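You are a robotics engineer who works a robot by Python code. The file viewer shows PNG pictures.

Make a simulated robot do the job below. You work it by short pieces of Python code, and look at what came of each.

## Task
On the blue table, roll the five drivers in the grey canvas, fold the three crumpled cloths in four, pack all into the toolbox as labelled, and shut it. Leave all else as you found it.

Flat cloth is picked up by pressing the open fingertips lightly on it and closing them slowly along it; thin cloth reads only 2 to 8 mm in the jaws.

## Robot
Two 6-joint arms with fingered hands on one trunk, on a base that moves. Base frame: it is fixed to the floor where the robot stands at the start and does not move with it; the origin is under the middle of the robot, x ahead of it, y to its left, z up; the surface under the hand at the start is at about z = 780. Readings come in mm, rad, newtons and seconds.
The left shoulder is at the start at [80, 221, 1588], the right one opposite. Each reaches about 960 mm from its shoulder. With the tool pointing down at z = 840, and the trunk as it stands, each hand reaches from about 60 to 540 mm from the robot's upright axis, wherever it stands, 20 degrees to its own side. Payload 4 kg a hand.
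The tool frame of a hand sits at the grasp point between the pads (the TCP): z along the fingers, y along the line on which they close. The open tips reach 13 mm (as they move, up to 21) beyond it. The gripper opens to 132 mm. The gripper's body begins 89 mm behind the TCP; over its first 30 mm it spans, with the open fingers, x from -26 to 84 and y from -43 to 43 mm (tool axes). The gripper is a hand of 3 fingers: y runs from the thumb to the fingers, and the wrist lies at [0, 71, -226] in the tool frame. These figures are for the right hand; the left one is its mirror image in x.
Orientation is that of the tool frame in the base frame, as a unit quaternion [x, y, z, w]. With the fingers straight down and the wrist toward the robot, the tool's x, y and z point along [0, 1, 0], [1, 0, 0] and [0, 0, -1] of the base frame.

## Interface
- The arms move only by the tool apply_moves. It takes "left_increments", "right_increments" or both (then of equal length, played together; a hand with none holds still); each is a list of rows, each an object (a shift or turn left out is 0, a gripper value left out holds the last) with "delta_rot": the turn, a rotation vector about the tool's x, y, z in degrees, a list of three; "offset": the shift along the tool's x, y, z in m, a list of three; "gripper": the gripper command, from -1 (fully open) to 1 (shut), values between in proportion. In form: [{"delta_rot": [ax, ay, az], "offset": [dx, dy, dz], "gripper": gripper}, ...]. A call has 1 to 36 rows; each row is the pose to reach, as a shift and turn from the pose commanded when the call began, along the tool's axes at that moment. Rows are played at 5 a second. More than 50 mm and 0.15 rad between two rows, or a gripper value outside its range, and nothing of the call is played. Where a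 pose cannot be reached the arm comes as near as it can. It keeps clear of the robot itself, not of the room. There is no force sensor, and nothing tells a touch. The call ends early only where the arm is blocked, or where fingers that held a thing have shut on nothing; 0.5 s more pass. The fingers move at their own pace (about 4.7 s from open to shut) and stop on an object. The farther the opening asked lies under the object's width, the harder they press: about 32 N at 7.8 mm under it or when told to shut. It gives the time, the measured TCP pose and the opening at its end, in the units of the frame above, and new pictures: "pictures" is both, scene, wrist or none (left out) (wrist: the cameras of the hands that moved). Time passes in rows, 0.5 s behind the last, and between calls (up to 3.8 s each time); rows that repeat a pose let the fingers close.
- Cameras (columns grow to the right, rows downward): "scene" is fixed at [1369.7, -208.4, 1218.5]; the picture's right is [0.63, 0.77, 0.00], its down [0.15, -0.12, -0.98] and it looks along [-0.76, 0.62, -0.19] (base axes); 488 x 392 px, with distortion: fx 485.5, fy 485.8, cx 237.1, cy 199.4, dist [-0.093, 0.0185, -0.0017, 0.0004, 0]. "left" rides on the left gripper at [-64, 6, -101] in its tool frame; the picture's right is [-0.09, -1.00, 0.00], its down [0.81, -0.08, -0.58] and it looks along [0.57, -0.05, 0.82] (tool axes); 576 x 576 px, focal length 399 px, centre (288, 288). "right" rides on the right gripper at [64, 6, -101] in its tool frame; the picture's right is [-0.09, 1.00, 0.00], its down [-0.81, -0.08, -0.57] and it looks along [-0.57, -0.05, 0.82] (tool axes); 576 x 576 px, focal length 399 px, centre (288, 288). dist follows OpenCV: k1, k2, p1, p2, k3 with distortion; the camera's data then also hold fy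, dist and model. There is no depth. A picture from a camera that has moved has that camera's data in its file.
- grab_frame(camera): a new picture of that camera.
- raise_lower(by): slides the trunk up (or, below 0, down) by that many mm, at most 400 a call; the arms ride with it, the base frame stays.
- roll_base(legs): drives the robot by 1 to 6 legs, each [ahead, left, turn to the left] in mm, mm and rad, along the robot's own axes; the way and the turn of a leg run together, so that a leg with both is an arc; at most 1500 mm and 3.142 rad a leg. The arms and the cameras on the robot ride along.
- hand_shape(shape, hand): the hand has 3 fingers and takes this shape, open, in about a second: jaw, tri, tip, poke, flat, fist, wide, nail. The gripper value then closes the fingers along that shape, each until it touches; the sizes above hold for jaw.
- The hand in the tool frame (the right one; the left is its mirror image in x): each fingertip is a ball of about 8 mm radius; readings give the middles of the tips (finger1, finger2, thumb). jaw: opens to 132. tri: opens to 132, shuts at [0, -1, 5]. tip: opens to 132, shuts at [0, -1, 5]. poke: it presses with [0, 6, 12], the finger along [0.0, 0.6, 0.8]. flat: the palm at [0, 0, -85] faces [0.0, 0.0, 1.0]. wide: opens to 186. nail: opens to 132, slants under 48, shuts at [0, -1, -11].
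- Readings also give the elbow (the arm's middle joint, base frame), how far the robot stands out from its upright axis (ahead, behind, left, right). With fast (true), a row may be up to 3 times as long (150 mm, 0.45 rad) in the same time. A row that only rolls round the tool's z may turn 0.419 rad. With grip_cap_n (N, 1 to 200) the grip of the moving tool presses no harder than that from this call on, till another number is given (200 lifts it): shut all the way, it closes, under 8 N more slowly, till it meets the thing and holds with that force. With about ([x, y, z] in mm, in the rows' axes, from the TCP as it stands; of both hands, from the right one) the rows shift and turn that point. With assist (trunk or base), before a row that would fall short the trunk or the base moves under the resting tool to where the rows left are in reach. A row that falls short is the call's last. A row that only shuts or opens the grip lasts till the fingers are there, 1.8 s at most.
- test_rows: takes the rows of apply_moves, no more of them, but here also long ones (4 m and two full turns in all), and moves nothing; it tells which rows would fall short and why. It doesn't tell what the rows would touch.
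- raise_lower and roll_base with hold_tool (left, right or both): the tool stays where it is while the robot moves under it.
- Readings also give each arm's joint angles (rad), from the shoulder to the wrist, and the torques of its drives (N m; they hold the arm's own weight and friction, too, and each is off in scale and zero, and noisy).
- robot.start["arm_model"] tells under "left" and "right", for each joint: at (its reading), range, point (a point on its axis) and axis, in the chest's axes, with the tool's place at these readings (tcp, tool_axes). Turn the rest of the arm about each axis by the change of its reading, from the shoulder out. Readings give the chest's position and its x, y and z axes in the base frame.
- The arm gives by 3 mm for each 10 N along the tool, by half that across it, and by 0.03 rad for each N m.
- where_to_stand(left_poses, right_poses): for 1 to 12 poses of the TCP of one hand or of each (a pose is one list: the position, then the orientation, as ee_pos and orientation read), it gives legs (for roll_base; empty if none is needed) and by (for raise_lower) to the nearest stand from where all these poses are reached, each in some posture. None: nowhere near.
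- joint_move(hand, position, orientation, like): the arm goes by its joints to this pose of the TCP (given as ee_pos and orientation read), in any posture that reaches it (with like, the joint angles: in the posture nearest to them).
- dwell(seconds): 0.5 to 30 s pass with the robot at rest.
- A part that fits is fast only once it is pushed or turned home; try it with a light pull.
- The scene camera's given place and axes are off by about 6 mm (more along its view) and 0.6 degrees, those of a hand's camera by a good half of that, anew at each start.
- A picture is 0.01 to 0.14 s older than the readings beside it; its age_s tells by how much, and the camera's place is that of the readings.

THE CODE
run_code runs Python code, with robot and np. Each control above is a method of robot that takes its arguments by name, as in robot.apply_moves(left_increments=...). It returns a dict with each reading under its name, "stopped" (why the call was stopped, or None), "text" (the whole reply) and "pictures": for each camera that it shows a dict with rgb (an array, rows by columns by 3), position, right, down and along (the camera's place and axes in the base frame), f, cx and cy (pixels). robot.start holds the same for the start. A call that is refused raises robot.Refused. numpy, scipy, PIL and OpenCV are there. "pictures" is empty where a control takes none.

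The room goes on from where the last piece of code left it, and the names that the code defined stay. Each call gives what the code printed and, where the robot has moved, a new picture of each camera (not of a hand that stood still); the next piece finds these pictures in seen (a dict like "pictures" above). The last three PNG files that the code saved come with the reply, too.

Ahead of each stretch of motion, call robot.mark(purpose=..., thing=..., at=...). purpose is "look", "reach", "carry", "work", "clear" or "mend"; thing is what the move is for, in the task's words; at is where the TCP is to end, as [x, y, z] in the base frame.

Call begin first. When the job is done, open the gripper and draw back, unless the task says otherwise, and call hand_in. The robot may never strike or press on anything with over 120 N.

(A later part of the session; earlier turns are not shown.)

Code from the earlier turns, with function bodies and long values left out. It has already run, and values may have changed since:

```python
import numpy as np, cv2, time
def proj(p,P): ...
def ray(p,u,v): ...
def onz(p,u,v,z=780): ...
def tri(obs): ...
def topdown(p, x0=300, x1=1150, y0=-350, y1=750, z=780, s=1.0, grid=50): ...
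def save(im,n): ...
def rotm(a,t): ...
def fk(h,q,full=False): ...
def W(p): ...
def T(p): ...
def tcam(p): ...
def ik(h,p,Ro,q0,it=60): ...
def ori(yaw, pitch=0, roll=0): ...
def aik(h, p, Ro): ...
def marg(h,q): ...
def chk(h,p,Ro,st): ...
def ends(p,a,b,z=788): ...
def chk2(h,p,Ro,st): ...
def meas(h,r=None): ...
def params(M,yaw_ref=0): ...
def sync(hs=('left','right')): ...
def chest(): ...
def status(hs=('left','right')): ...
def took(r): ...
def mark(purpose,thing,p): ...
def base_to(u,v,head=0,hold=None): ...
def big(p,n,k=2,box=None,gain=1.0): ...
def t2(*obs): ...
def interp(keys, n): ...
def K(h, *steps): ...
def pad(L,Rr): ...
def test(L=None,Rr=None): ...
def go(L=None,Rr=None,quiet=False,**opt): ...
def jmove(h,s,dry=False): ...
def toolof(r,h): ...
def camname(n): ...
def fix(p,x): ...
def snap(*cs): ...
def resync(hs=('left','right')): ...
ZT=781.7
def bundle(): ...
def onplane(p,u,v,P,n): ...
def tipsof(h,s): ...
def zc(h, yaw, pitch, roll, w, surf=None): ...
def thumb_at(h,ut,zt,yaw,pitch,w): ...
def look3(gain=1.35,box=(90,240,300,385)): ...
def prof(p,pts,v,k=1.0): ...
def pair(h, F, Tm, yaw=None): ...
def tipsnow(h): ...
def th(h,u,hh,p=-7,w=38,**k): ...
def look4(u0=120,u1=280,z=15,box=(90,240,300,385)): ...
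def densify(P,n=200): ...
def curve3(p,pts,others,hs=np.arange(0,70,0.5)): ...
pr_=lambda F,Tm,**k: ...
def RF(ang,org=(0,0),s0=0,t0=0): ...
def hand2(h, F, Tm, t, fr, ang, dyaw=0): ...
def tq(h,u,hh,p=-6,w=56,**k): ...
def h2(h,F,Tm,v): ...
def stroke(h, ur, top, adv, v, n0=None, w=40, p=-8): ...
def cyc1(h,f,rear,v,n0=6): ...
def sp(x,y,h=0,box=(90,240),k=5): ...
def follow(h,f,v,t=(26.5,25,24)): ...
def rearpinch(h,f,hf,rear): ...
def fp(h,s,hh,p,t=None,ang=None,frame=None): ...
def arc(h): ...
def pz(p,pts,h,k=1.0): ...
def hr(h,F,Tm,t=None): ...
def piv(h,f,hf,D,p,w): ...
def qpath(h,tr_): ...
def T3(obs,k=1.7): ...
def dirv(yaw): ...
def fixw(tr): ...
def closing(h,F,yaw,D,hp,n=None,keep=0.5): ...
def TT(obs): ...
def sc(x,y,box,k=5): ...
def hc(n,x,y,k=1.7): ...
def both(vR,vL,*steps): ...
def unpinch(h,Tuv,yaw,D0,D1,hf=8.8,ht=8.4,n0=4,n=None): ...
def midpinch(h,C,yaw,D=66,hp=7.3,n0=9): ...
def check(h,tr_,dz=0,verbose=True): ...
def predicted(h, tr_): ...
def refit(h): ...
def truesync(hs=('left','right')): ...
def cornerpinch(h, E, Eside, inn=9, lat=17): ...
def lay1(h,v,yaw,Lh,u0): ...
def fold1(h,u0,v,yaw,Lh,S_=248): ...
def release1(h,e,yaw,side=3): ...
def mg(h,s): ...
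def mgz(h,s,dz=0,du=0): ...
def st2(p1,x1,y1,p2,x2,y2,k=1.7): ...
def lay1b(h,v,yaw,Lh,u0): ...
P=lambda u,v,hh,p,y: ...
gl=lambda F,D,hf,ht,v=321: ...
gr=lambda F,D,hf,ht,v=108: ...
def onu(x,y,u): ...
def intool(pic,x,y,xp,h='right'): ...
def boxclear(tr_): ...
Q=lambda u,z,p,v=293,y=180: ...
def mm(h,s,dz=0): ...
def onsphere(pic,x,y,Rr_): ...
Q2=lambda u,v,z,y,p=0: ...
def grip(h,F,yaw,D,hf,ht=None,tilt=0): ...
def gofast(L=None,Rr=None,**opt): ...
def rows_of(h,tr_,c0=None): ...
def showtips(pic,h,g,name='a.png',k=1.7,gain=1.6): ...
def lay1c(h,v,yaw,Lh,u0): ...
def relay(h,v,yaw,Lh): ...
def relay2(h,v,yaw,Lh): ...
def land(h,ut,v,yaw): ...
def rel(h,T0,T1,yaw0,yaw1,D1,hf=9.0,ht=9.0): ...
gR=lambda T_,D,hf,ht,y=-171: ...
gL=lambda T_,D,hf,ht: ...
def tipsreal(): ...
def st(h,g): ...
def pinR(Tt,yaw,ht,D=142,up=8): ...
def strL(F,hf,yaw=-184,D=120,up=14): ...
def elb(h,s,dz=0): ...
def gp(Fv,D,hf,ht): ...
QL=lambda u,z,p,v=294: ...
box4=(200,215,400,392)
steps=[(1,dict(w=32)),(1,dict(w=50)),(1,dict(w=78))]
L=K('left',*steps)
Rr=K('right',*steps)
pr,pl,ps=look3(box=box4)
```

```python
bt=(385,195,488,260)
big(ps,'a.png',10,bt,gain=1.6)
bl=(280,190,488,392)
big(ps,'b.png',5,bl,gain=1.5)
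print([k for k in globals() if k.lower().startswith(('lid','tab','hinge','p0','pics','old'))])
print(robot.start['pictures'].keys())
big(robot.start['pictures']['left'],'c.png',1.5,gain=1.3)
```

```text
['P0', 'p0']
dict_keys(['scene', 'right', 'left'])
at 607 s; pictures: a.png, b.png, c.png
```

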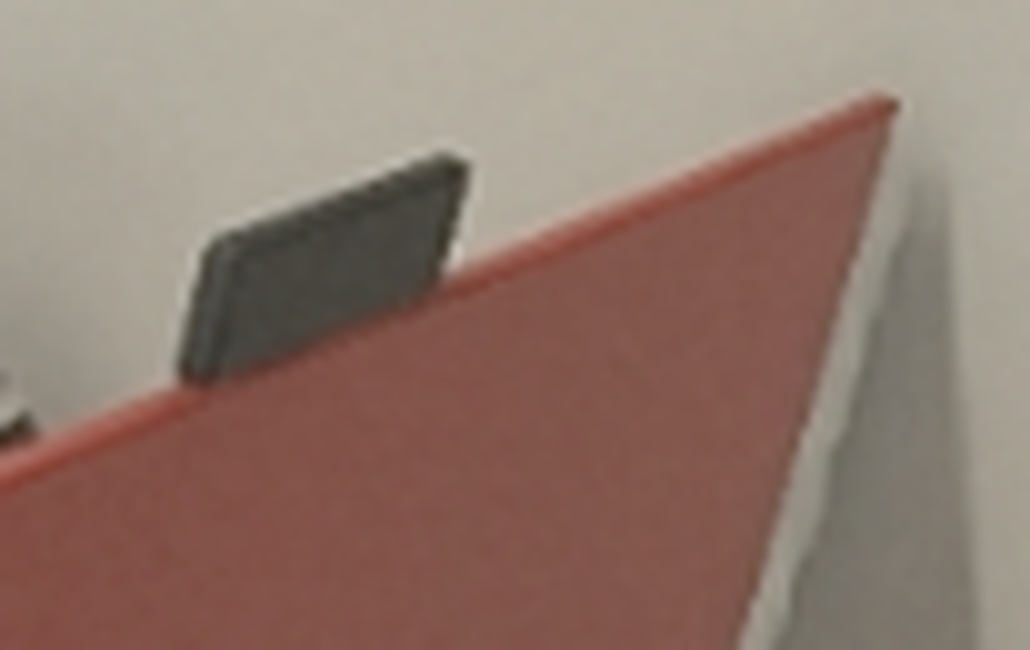

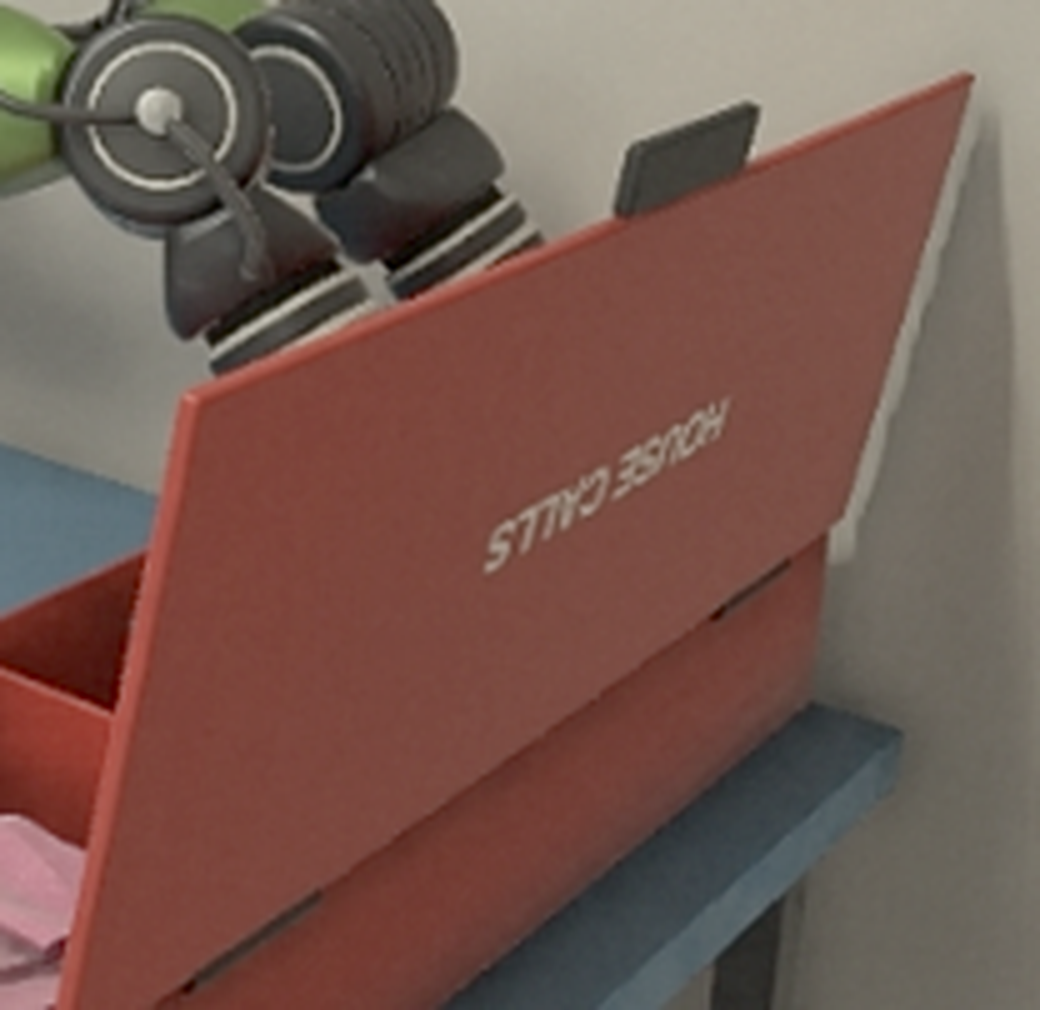

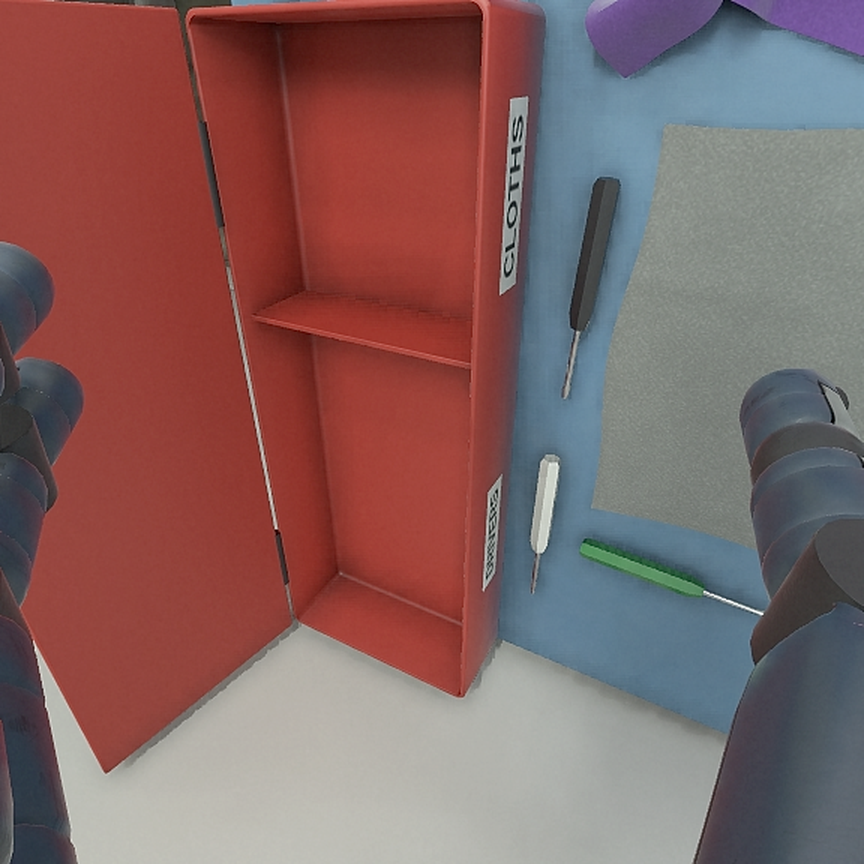

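```python
def onplane(p,x,y,P0_,n):
    d=ray(p,x,y);return p['position']+d*((np.array(P0_)-p['position'])@n)/(d@n)
ev=np.array([0,1.,0])
A=onplane(ps,280+197/5,190+402/5,[0,203,0],ev);B=onplane(ps,385+89.5,195+10.5,[0,690,0],ev)
print('top corners (outer face)',A.round(1),B.round(1))
print('left hinge end',onplane(ps,280+842/5,190+520/5,[0,690,0],ev).round(1),'right edge low',onplane(ps,280+68/5,190+1005/5,[0,203,0],ev).round(1))
H=np.array([584,0,860.]);E=(A+B)/2;e=np.array([E[0]-H[0],0,E[2]-H[2]]);print(np.linalg.norm(e),np.degrees(np.arctan2(e[2],-e[0])));e/=np.linalg.norm(e);n=np.array([e[2],0,-e[0]])
for nm,(x,y) in dict(tabRlow=(205,388),tabRtop=(228,245),tabLtop=(470,165),tabLlow=(438,290)).items():
    P=onplane(ps,385+x/10,195+y/10,E,n);print(nm,P.round(1),round((P-H)@e,1))
```

```text
top corners (outer face) [ 620.5  203.  1037.9] [ 620.1  690.  1039. ]
left hinge end [588.  690.  858.9] right edge low [590.4 203.  876. ]
182.0823064747033 101.50286083931582
tabRlow [ 620.6  409.1 1039.8] 183.5
tabRtop [ 625.1  403.4 1062. ] 206.2
tabLtop [ 624.8  485.4 1060.4] 204.6
tabLlow [ 620.7  487.1 1040.2] 183.9
at 607 s; pictures: none, as the robot has not moved
```

```python
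HG=np.array([581.5,860.5])
def lidpose(h,ang,p,r=191,v=446,w=16,off=0,yaw=None,roll=0):
    a=np.radians(ang);e=np.array([-np.cos(a),np.sin(a)]);n=np.array([np.sin(a),np.cos(a)])  # n: outer normal
    q=HG+r*e+off*n;yaw=yaw if yaw is not None else(180 if h=='right' else -180)
    M=ori(yaw,p,roll);t=np.array([q[0],v,q[1]])-M@[0,0,4.3]
    return np.r_[t,yaw,p,roll,w]
for h in('left','right'):
  for dz in(0,80,160):
    print(h,dz)
    for ang,p in((101.5,20),(101.5,28),(80,32),(55,42),(30,50),(0,60)):
        s=lidpose(h,ang,p);print('  ',ang,p,s[:3].round(),mgz(h,s[:6],dz),elb(h,s[:6],dz))
    print('   over',mgz(h,[600,446,1085,s[3],26,0],dz))
```

```text
left 0
   101.5 20 [ 618.  446. 1052.] [1.7 1.4 1.  2.7 0.9 0.1] ([170.0, 509.0, 1093.0], 0.06)
   101.5 28 [ 618.  446. 1051.] [1.6 1.4 1.1 2.6 1.  0.1] ([147.0, 512.0, 1067.0], 0.08)
   80 32 [ 546.  446. 1052.] [1.6 1.6 0.8 2.6 1.  0.1] ([88.0, 517.0, 1016.0], 0.08)
   55 42 [ 469.  446. 1020.] [1.6 1.4 0.5 2.4 1.2 0.2] ([-16.0, 536.0, 965.0], 0.19)
   30 50 [413. 446. 959.] [1.5 1.1 0.5 2.1 1.5 0.6] ([-112.0, 566.0, 948.0], 0.51)
   0 60 [387. 446. 863.] [1.4 0.9 0.8 0.9 1.6 1.8] ([-156.0, 586.0, 950.0], 0.79)
   over [1.6 1.4 1.1 2.6 0.9 0.1]
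left 80
   101.5 20 [ 618.  446. 1052.] [1.7 1.4 0.9 2.6 1.1 0.1] ([149.0, 514.0, 1149.0], 0.1)
   101.5 28 [ 618.  446. 1051.] [1.6 1.5 1.  2.6 1.2 0.1] ([125.0, 516.0, 1125.0], 0.14)
   80 32 [ 546.  446. 1052.] [1.6 1.6 0.9 2.5 1.2 0.1] ([58.0, 524.0, 1076.0], 0.15)
   55 42 [ 469.  446. 1020.] [1.6 1.3 0.7 2.3 1.4 0.3] ([-47.0, 546.0, 1036.0], 0.35)
   30 50 [413. 446. 959.] [1.5 1.  0.7 1.7 1.6 1. ] ([-125.0, 571.0, 1028.0], 0.71)
   0 60 [387. 446. 863.] [1.4 1.  1.1 0.5 1.4 2.2] ([-140.0, 578.0, 1029.0], 0.54)
   over [1.6 1.5 1.1 2.6 1.1 0.1]
left 160
   101.5 20 [ 618.  446. 1052.] [1.7 1.5 0.8 2.6 1.3 0.2] ([138.0, 516.0, 1217.0], 0.17)
   101.5 28 [ 618.  446. 1051.] [1.6 1.6 0.9 2.5 1.4 0.2] ([114.0, 519.0, 1195.0], 0.24)
   80 32 [ 546.  446. 1052.] [1.6 1.5 1.1 2.5 1.4 0.3] ([38.0, 529.0, 1146.0], 0.26)
   55 42 [ 469.  446. 1020.] [1.6 1.2 0.9 2.1 1.6 0.6] ([-61.0, 551.0, 1113.0], 0.62)
   30 50 [413. 446. 959.] [1.5 1.1 1.  1.1 1.6 1.6] ([-121.0, 570.0, 1108.0], 0.96)
   0 60 [387. 446. 863.] [1.4 1.1 0.8 0.3 1.2 2.5] ([-103.0, 562.0, 1109.0], 0.33)
   over [1.6 1.6 1.  2.6 1.2 0.2]
right 0
   101.5 20 [ 618.  446. 1052.] [1.4 1.1 0.6 2.4 1.  0.4] ([179.0, 288.0, 1162.0], 0.42)
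   101.5 28 [ 618.  446. 1051.] [1.4 1.2 0.7 2.2 1.1 0.5] ([159.0, 284.0, 1127.0], 0.47)
   80 32 [ 546.  446. 1052.] [1.3 1.5 1.1 2.2 1.  0.4] ([105.0, 275.0, 1062.0], 0.44)
   55 42 [ 469.  446. 1020.] [1.2 1.6 0.9 2.  1.1 0.6] ([24.0, 247.0, 998.0], 0.6)
   30 50 [413. 446. 959.] [1.1 1.4 0.8 1.6 1.2 0.9] ([-41.0, 209.0, 966.0], 0.84)
   0 60 [387. 446. 863.] [1.  1.3 1.1 1.1 1.1 1.6] ([-68.0, 189.0, 957.0], 1.01)
   over [1.4 1.2 0.8 2.3 1.  0.4]
right 80
   101.5 20 [ 618.  446. 1052.] [1.4 1.2 0.5 2.3 1.2 0.6] ([171.0, 284.0, 1225.0], 0.45)
   101.5 28 [ 618.  446. 1051.] [1.4 1.3 0.6 2.1 1.2 0.6] ([150.0, 279.0, 1190.0], 0.6)
   80 32 [ 546.  446. 1052.] [1.3 1.6 1.  2.1 1.1 0.6] ([87.0, 264.0, 1121.0], 0.59)
   55 42 [ 469.  446. 1020.] [1.2 1.5 1.  1.8 1.2 0.8] ([6.0, 233.0, 1066.0], 0.82)
   30 50 [413. 446. 959.] [1.1 1.3 1.  1.4 1.2 1.2] ([-48.0, 202.0, 1043.0], 1.04)
   0 60 [387. 446. 863.] [1.  1.3 0.8 0.9 1.1 1.9] ([-54.0, 205.0, 1042.0], 0.83)
   over [1.4 1.3 0.7 2.2 1.1 0.5]
right 160
   101.5 20 [ 618.  446. 1052.] [1.4 1.1 0.1 2.  1.4 0.8] ([181.0, 289.0, 1327.0], 0.09)
   101.5 28 [ 618.  446. 1051.] [1.4 1.3 0.3 1.9 1.4 0.9] ([153.0, 281.0, 1276.0], 0.33)
   80 32 [ 546.  446. 1052.] [1.3 1.6 0.8 2.  1.3 0.8] ([79.0, 258.0, 1193.0], 0.8)
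   55 42 [ 469.  446. 1020.] [1.2 1.5 1.1 1.6 1.3 1.1] ([-0.0, 227.0, 1142.0], 1.05)
   30 50 [413. 446. 959.] [1.1 1.4 1.  1.2 1.2 1.6] ([-42.0, 208.0, 1125.0], 0.96)
   0 60 [387. 446. 863.] [1.  1.5 0.3 0.7 0.9 2.3] ([-10.0, 256.0, 1148.0], 0.27)
   over [1.4 1.4 0.6 2.1 1.3 0.7]
at 607 s; pictures: none, as the robot has not moved
```

```python
L=K('left',(5,dict(dz=88,du=-2)),(7,dict(p=[305,592,925],yaw=-164)))
Rr=K('right',(5,dict(dz=90,du=-3)),(7,dict(p=[505,448,1010],pitch=12,yaw=180,roll=0,w=44)))
print(boxclear(L),boxclear(Rr))
test(L,Rr)
```

```text
{'front': np.float64(20.0), 'front2': np.float64(24.0), 'back': np.float64(19.6), 'lid': np.float64(22.7)} {'front': np.float64(25.5), 'front2': np.float64(29.5), 'back': np.float64(10.4), 'lid': np.float64(14.2)}
left: 12 rows, step 36 mm 0.004 rad, margin 0.07, dq 0.13, elbow v 572, bad []
right: 12 rows, step 21 mm 0.047 rad, margin 0.36, dq 0.08, elbow v 282, bad []
every row is in reach
left fingertips at the last pose, as now bent (base frame): [[630.0, 523.0, 920.0], [639.0, 500.0, 920.0], [722.0, 547.0, 921.0]]
right fingertips at the last pose, as now bent (base frame): [[850.0, 391.0, 996.0], [847.0, 415.0, 995.0], [940.0, 413.0, 1017.0]]
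at 607 s; pictures: scene
```

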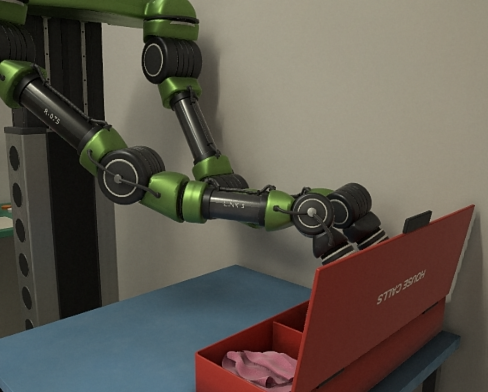

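```python
mark('clear','canvas roll in the toolbox',[505,448,1010])
go(L,Rr)
pr,pl,ps=look3(box=(190,190,488,392))
big(ps,'c.png',3.4,(190,170,488,392),gain=1.35)
```

```text
left: 12 rows, step 36 mm 0.004 rad, margin 0.07, dq 0.13, elbow v 572, bad []
right: 12 rows, step 21 mm 0.047 rad, margin 0.36, dq 0.08, elbow v 282, bad []
left: at [304.9 591.8 925.1] ang [-164.     0.1   -0.1] err [-0.1 -0.2  0.1] [-0.   0.1 -0.1] w 77.7 (cmd 78) tips [[-12.0, 47.3, 4.8], [12.1, 46.9, 5.0], [-0.1, -48.7, 4.3]]
    q [0.003, 0.091, 0.0, 2.203, -0.175, -1.609, -2.936] tq [-2.52, 14.51, 0.32, 8.23, 0.01, 0.55, -0.01]
right: at [ 505.  448. 1010.] ang [180.1  12.   -0. ] err [ 0. -0. -0.] [ 0.1  0.  -0. ] w 43.5 (cmd 44) tips [[11.6, 28.8, 5.0], [-12.2, 28.6, 4.8], [0.0, -29.0, 2.3]]
    q [-0.562, 0.749, 0.0, 1.356, -0.45, -1.304, -2.646] tq [-0.41, 17.04, -1.14, 5.81, -0.19, 0.38, -0.17]
t 610.2 chest [-195.8  350.4 1324.8] stopped None
at 610 s; pictures: scene, right, left, a.png, b.png, c.png
```

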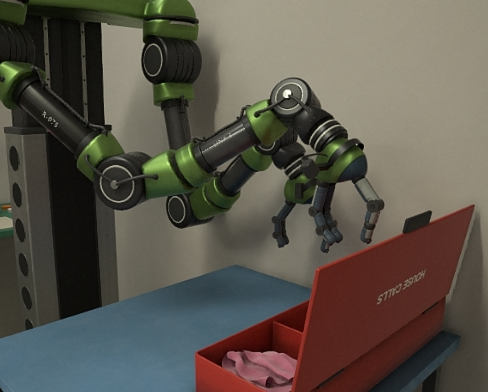

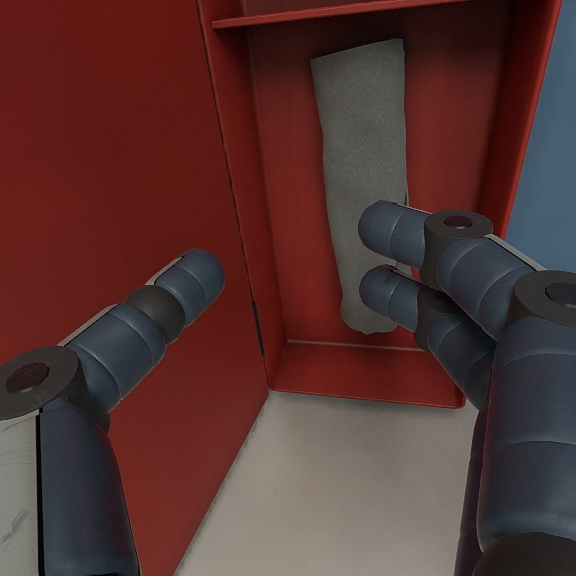

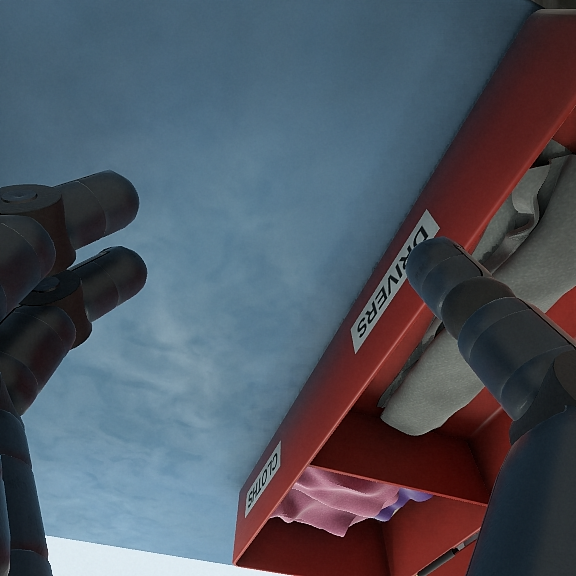

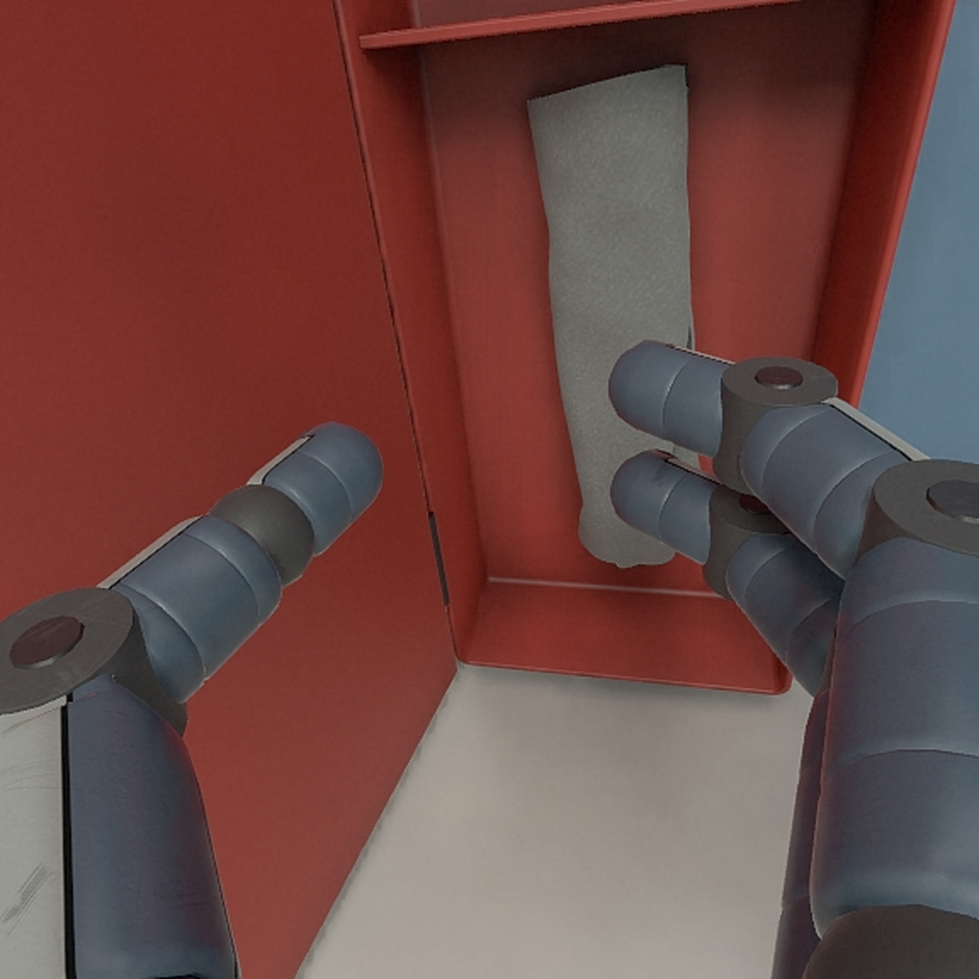

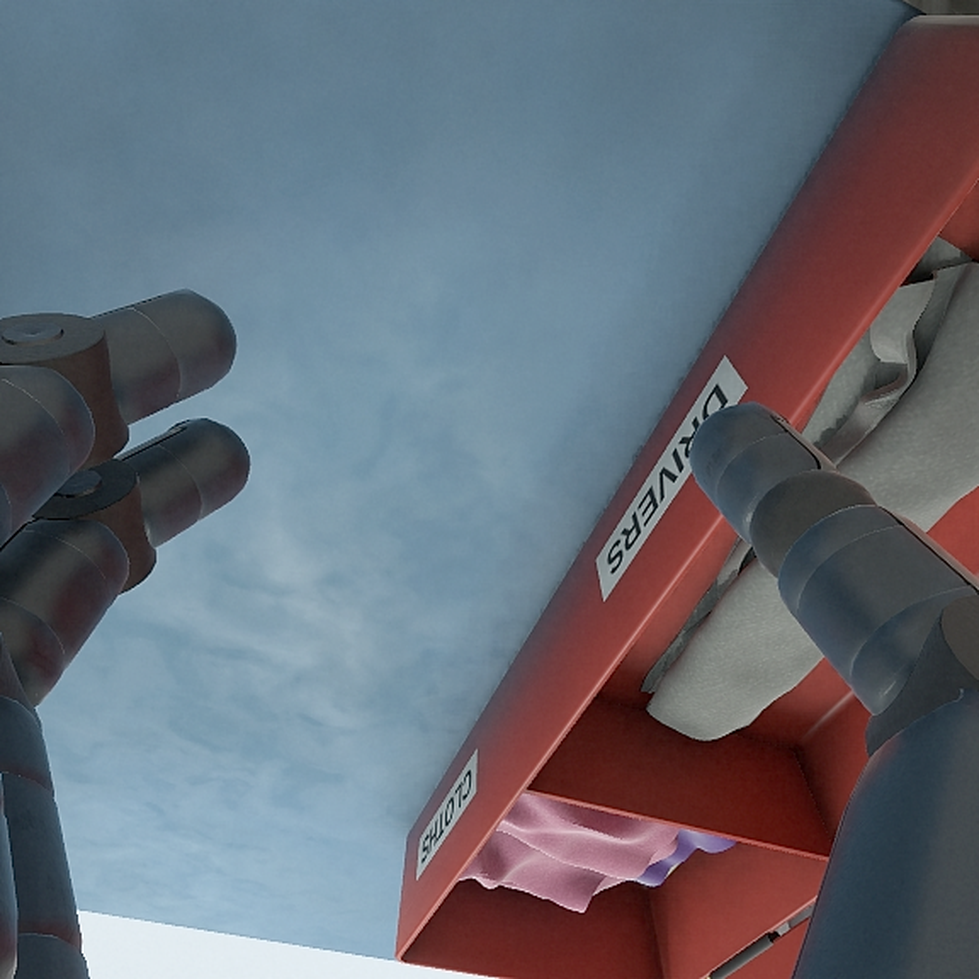

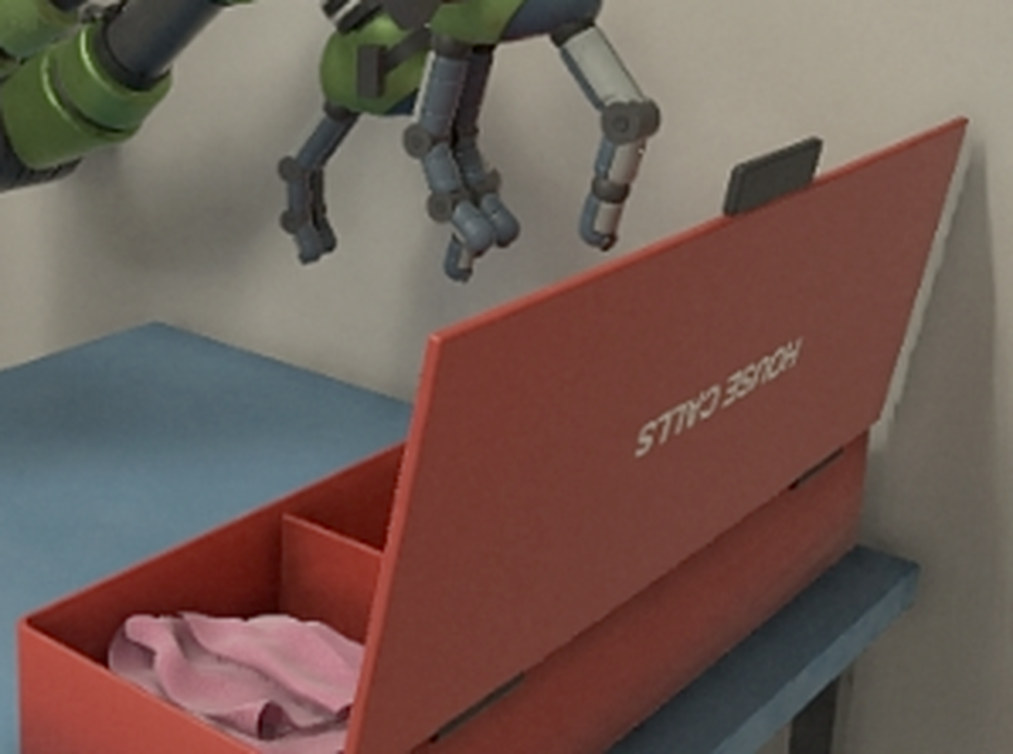

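```python
s0=lidpose('right',101.5,25);print(s0)
mark('reach','tab of the toolbox lid',s0[:3])
Rr=K('right',(4,dict(p=[556,446,1076],pitch=21)),(4,dict(p=[616,446,1080],pitch=25)))
for s in Rr:
    M=ori(*s[3:6]);print((s[:3]+M@[0,-30,3]).round(),(s[:3]+M@[0,30,5]).round())
go(None,Rr)
pr,pl,ps=look3(box=(360,150,488,270))
```

```text
[ 617.8  446.  1051.6  180.    25.     0.    16. ]
[ 544.  448. 1029.] [ 486.  448. 1013.]
[ 556.  447. 1052.] [ 499.  447. 1033.]
[ 571.  446. 1073.] [ 515.  446. 1052.]
[ 585.  446. 1084.] [ 530.  446. 1061.]
[ 601.  446. 1086.] [ 546.  446. 1062.]
[ 619.  446. 1088.] [ 565.  446. 1062.]
[ 635.  446. 1089.] [ 581.  446. 1063.]
[ 644.  446. 1090.] [ 591.  446. 1063.]
right: 8 rows, step 25 mm 0.046 rad, margin 0.34, dq 0.08, elbow v 288, bad []
right: at [ 615.9  445.4 1080.8] ang [179.9  24.9   0. ] err [-0.1 -0.6  0.8] [-0.1 -0.1  0. ] w 43.4 (cmd 44) tips [[11.5, 29.7, 5.8], [-12.2, 29.9, 5.1], [0.3, -30.0, 4.6]]
    q [-0.503, 0.963, 0.0, 1.061, -0.543, -1.014, -2.604] tq [1.22, 18.55, -0.25, 6.62, -0.02, 0.58, 0.03]
t 612.4 chest [-195.5  350.5 1324.8] stopped None
at 612 s; pictures: scene, right, a.png, b.png, c.png
```

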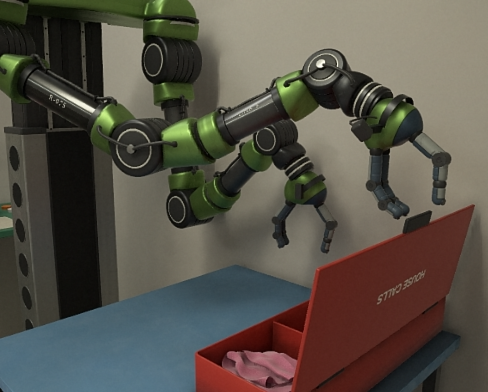

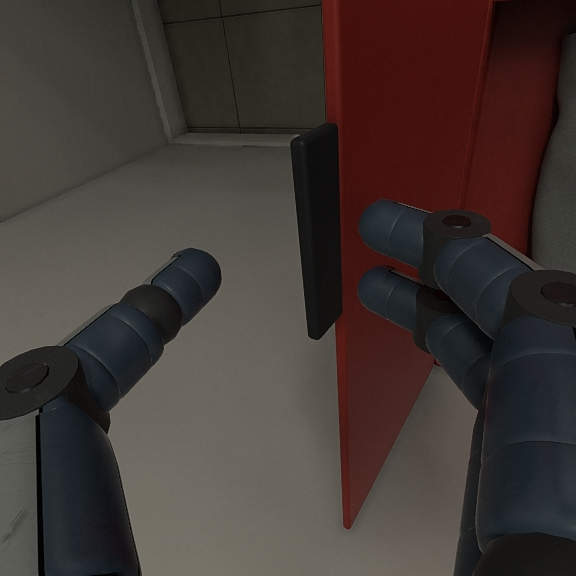

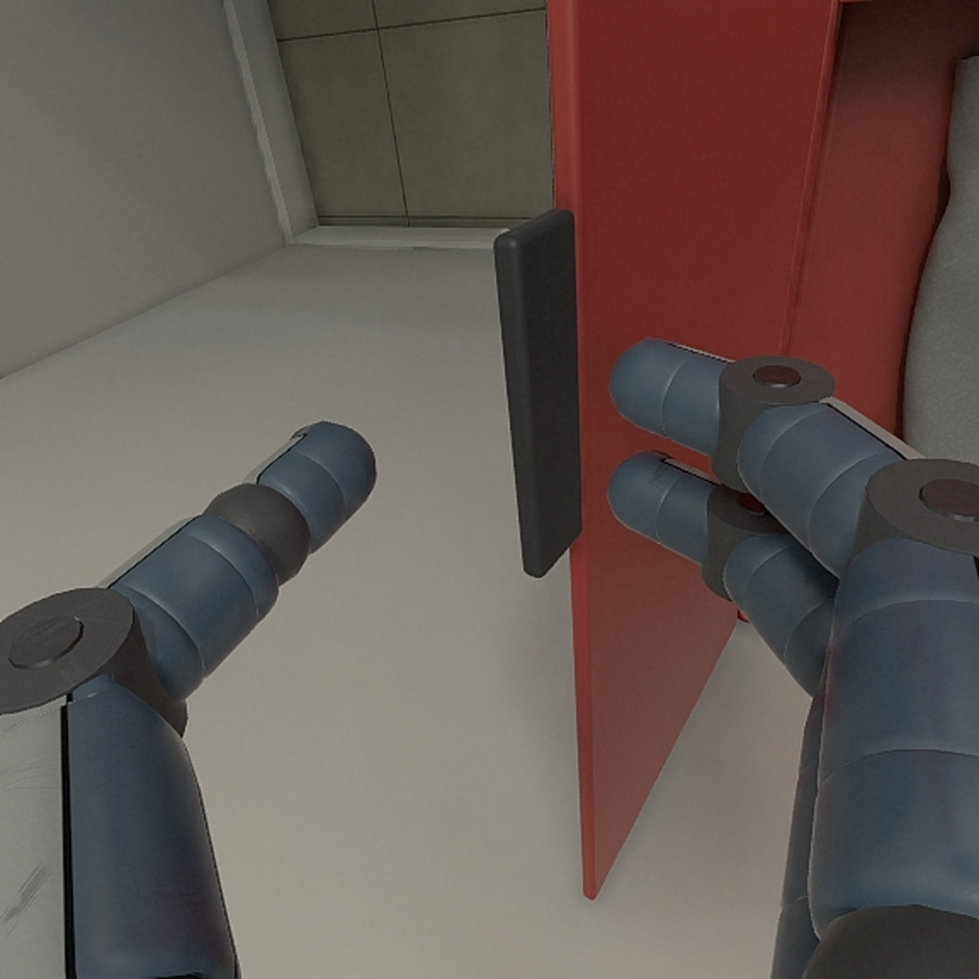

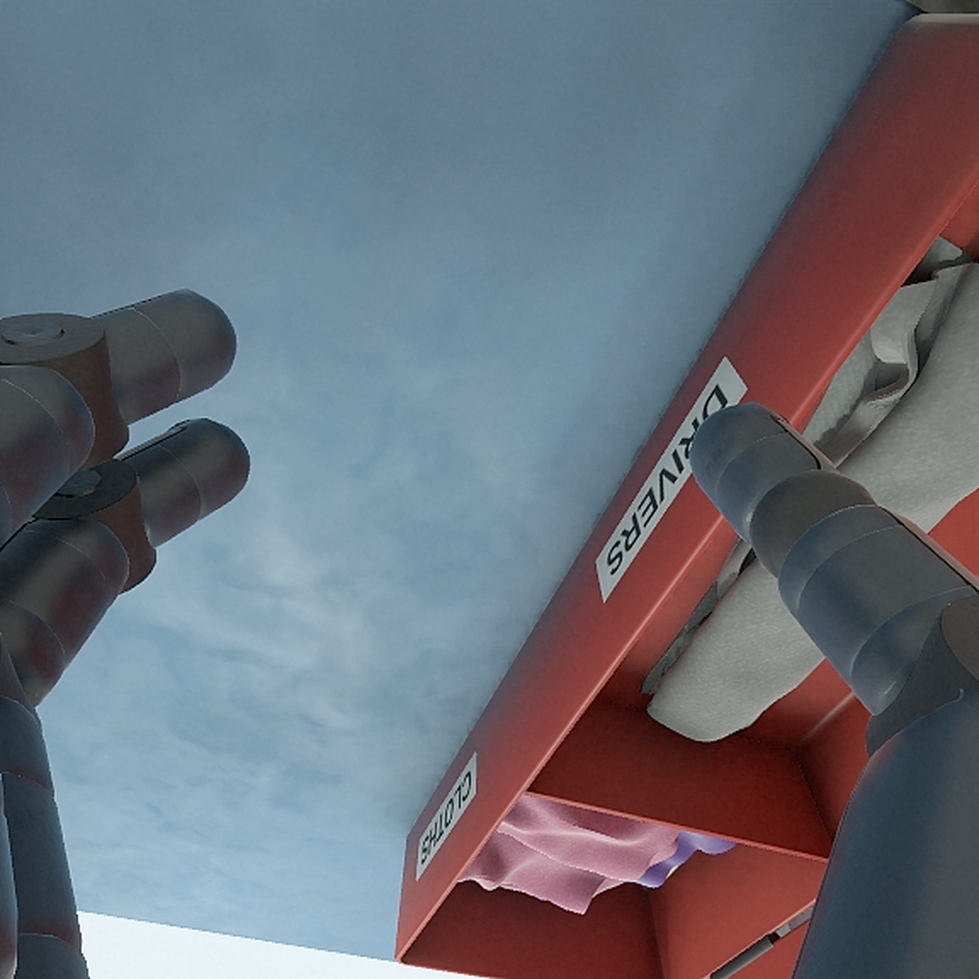

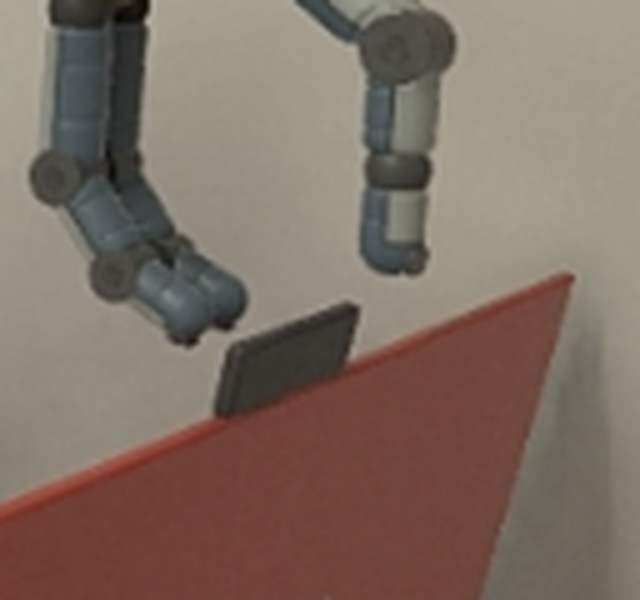

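```python
bx=(360,150,488,270)
for nm,a,b in(('top R',(507,240),(235,348)),('top L',(535,572),(353,305)),('low R',(563,212),(222,414)),('lid corner L',(590,895),(569,275))):
    X,e=TT([hc('right',*a),sc(*b,bx)]);q=np.array([X[0],X[2]+ZT])-HG
    print(nm,X,e,'r',np.linalg.norm(q).round(1),'ang',np.degrees(np.arctan2(q[1],-q[0])).round(1))
def arc(a0,a1,n,ease=(True,True)):
    t=np.linspace(0,1,n+1)[1:]
    f=t*t*(3-2*t) if all(ease) else (t*t*(2-t) if ease[0] else (t+t*t-t**3 if ease[1] else t))
    return a0+(a1-a0)*f
pit=lambda a:25+(101.5-a)/101.5*36
for a in(101.5,90,70,45,20,0):
    s=lidpose('right',a,pit(a),r=190);M=ori(*s[3:6]);ar=np.radians(a);e=np.array([-np.cos(ar),np.sin(ar)]);n=np.array([np.sin(ar),np.cos(ar)])
    for w in(18,):
        f=(s[:3]+M@[0,w/2+8,4.6])[[0,2]]-HG;t=(s[:3]+M@[0,-w/2-8.5,4])[[0,2]]-HG
        print(a,round(pit(a)),'fingers r,n',(f@e).round(1),(f@n).round(1),'thumb',(t@e).round(1),(t@n).round(1))
```

```text
top R [620.3, 410.5, 278.0] [1.2, 0.3] r 202.9 ang 101.0
top L [620.1, 490.2, 277.7] [1.4, 0.4] r 202.6 ang 101.0
low R [617.2, 410.9, 258.3] [2.5, 0.6] r 183.0 ang 101.2
lid corner L [615.3, 699.8, 255.6] [0.9, 0.4] r 180.0 ang 100.8
101.5 25 fingers r,n 179.6 -13.5 thumb 200.7 13.9
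90 29 fingers r,n 181.5 -14.7 thumb 198.8 15.1
70 36 fingers r,n 185.0 -16.2 thumb 195.2 16.7
45 45 fingers r,n 189.7 -17.0 thumb 190.3 17.5
20 54 fingers r,n 194.4 -16.4 thumb 185.4 16.9
0 61 fingers r,n 198.0 -15.0 thumb 181.8 15.5
at 612 s; pictures: none, as the robot has not moved
```

```python
HG=np.array([580.2,860.5])
rr=lambda a:186.5+(101.3-a)/101.3*1.5
pit=lambda a:25+(101.3-a)/101.3*36
LP=lambda a,**k:lidpose('right',a,pit(a),r=rr(a),v=450,w=k.pop('w',15),**k)
s0=LP(101.3);print(s0)
Rr=K('right',(4,dict(p=s0[:3],w=36)),(4,dict(w=15)),(1,dict(w=15)))
go(None,Rr,grip_cap_n=25)
print(tipsnow('right'))
b1=snap('right');big(b1,'d.png',1.7,gain=1.35)
mark('work','toolbox lid: swing it shut',LP(0)[:3])
Rr=np.array([LP(a) for a in arc(101.3,91,5)])
go(None,Rr)
print(tipsnow('right'))
pr,pl,ps=look3(box=(190,150,488,392));big(ps,'c.png',3.4,(190,150,488,392),gain=1.35)
```

```text
[ 614.9  450.  1047.3  180.    25.     0.    15. ]
right: 9 rows, step 11 mm 0.000 rad, margin 0.42, dq 0.02, elbow v 288, bad []
right: at [ 614.9  450.  1047.3] ang [179.9  24.8   0. ] err [-0.  0.  0.] [-0.1 -0.2  0. ] w 13.8 (cmd 15) tips [[11.6, 13.7, 5.1], [-12.0, 13.7, 4.1], [-0.6, -13.1, 2.9]]
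    q [-0.51, 0.934, 0.0, 1.019, -0.572, -0.956, -2.553] tq [0.64, 18.99, -0.33, 7.11, -0.19, 0.48, -0.07]
t 615.8 chest [-195.7  350.4 1324.8] stopped None
[[604.6, 438.5, 255.2], [604.2, 462.1, 256.1], [628.0, 450.6, 268.5]]
right: 5 rows, step 10 mm 0.019 rad, margin 0.45, dq 0.07, elbow v 287, bad []
right: at [ 581.2  449.6 1050.8] ang [180.   28.5  -0.1] err [-0.2 -0.4 -0.1] [ 0.  -0.1 -0.1] w 14.3 (cmd 15) tips [[12.6, 15.5, 6.4], [-12.6, 16.4, 6.7], [0.4, -19.1, 4.9]]
    q [-0.545, 0.803, 0.0, 1.25, -0.609, -1.005, -2.567] tq [-0.5, 16.73, -0.9, 6.76, -0.27, 0.41, -0.03]
t 617.2 chest [-195.8  350.4 1324.8] stopped None
[[570.6, 437.0, 256.1], [569.9, 462.2, 255.4], [600.3, 449.3, 273.9]]
at 617 s; pictures: scene, right, a.png, b.png, c.png
```

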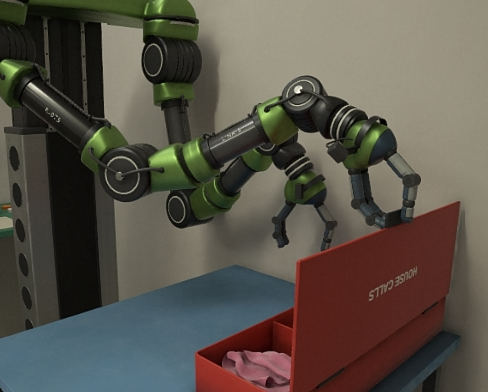

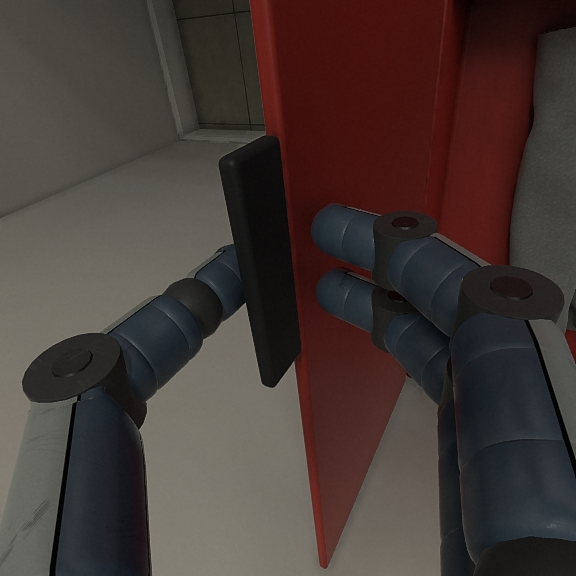

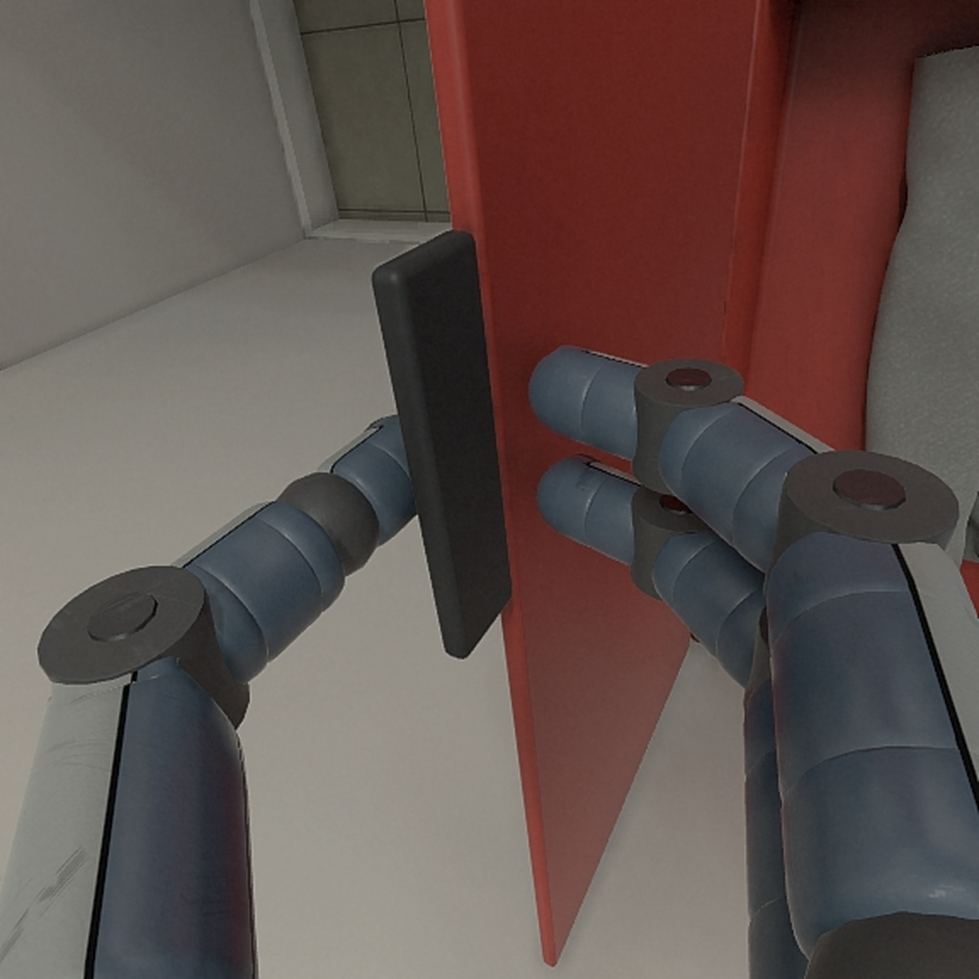

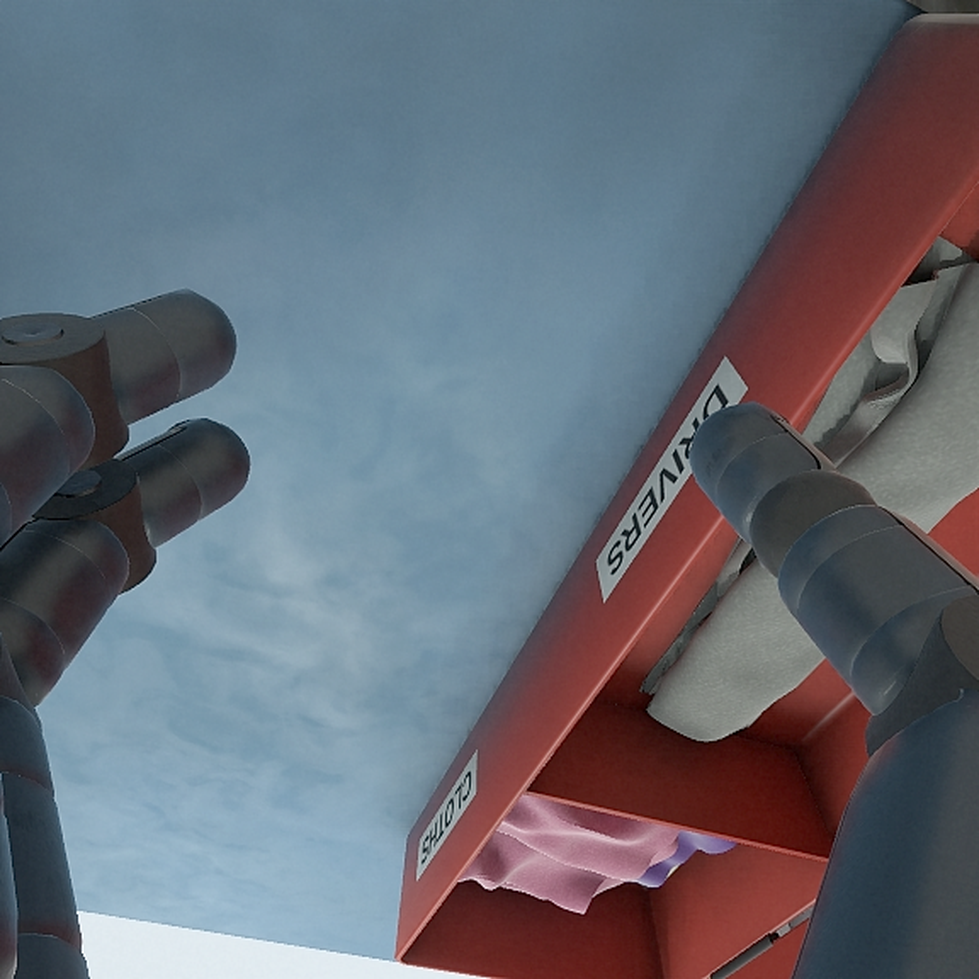

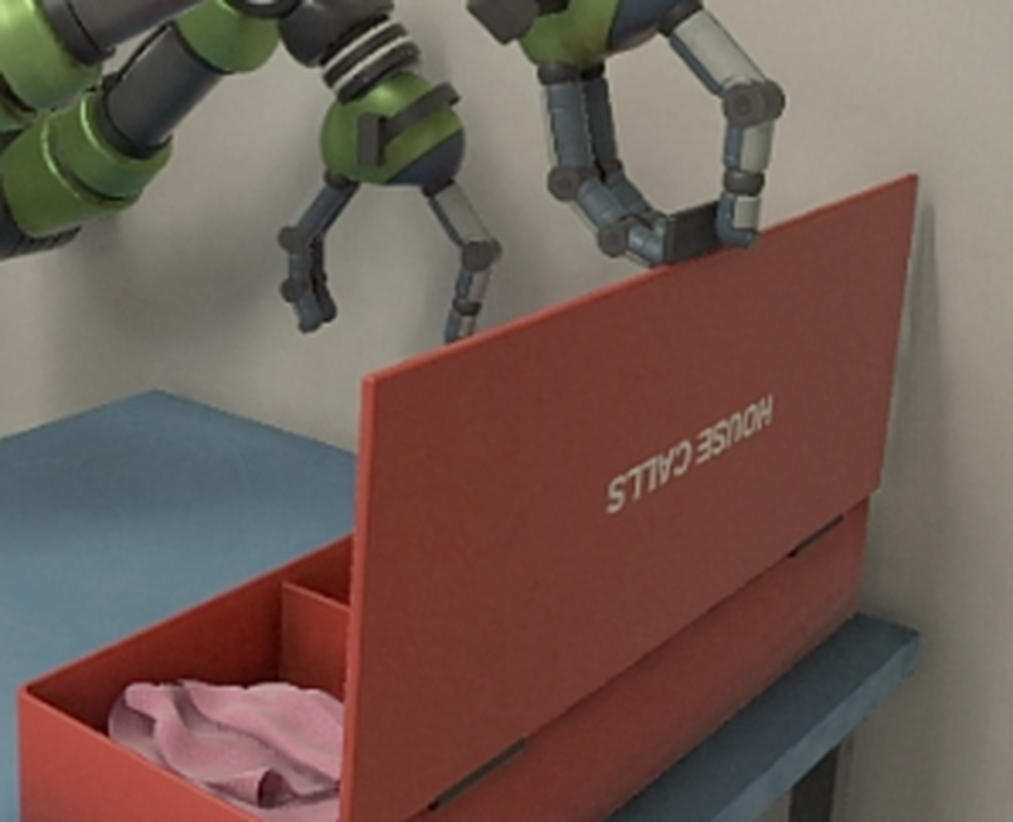

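```python
Rr=np.array([LP(a) for a in arc(91,5,20)])
z=robot.test_rows(right_increments=rows_of('right',Rr))['text'];print(z[:300])
assert 'every row is in reach' in z
go(None,Rr)
print(tipsnow('right'))
pr,pl,ps=look3(box=(190,230,450,392))
```

```text
every row is in reach
right fingertips at the last pose, as now bent (base frame): [[775.0, 385.0, 863.0], [773.0, 408.0, 863.0], [790.0, 398.0, 892.0]]
right: 20 rows, step 21 mm 0.040 rad, margin 0.45, dq 0.12, elbow v 283, bad []
right: at [389.3 449.4 878.6] ang [180.2  59.1  -0.1] err [-0.  -0.6 -0.5] [ 0.2 -0.2 -0.1] w 15.6 (cmd 15) tips [[12.4, 16.3, 4.5], [-11.7, 14.9, 5.4], [-0.7, -15.6, 4.1]]
    q [-0.857, 0.113, 0.0, 1.506, -1.742, -0.859, -1.497] tq [0.57, 9.53, -1.12, 7.2, -0.63, -0.35, 0.04]
t 621.7 chest [-197.   350.1 1324.8] stopped None
[[384.8, 436.9, 80.7], [386.2, 461.0, 81.3], [400.8, 450.2, 108.2]]
at 622 s; pictures: scene, right, a.png, b.png, c.png
```

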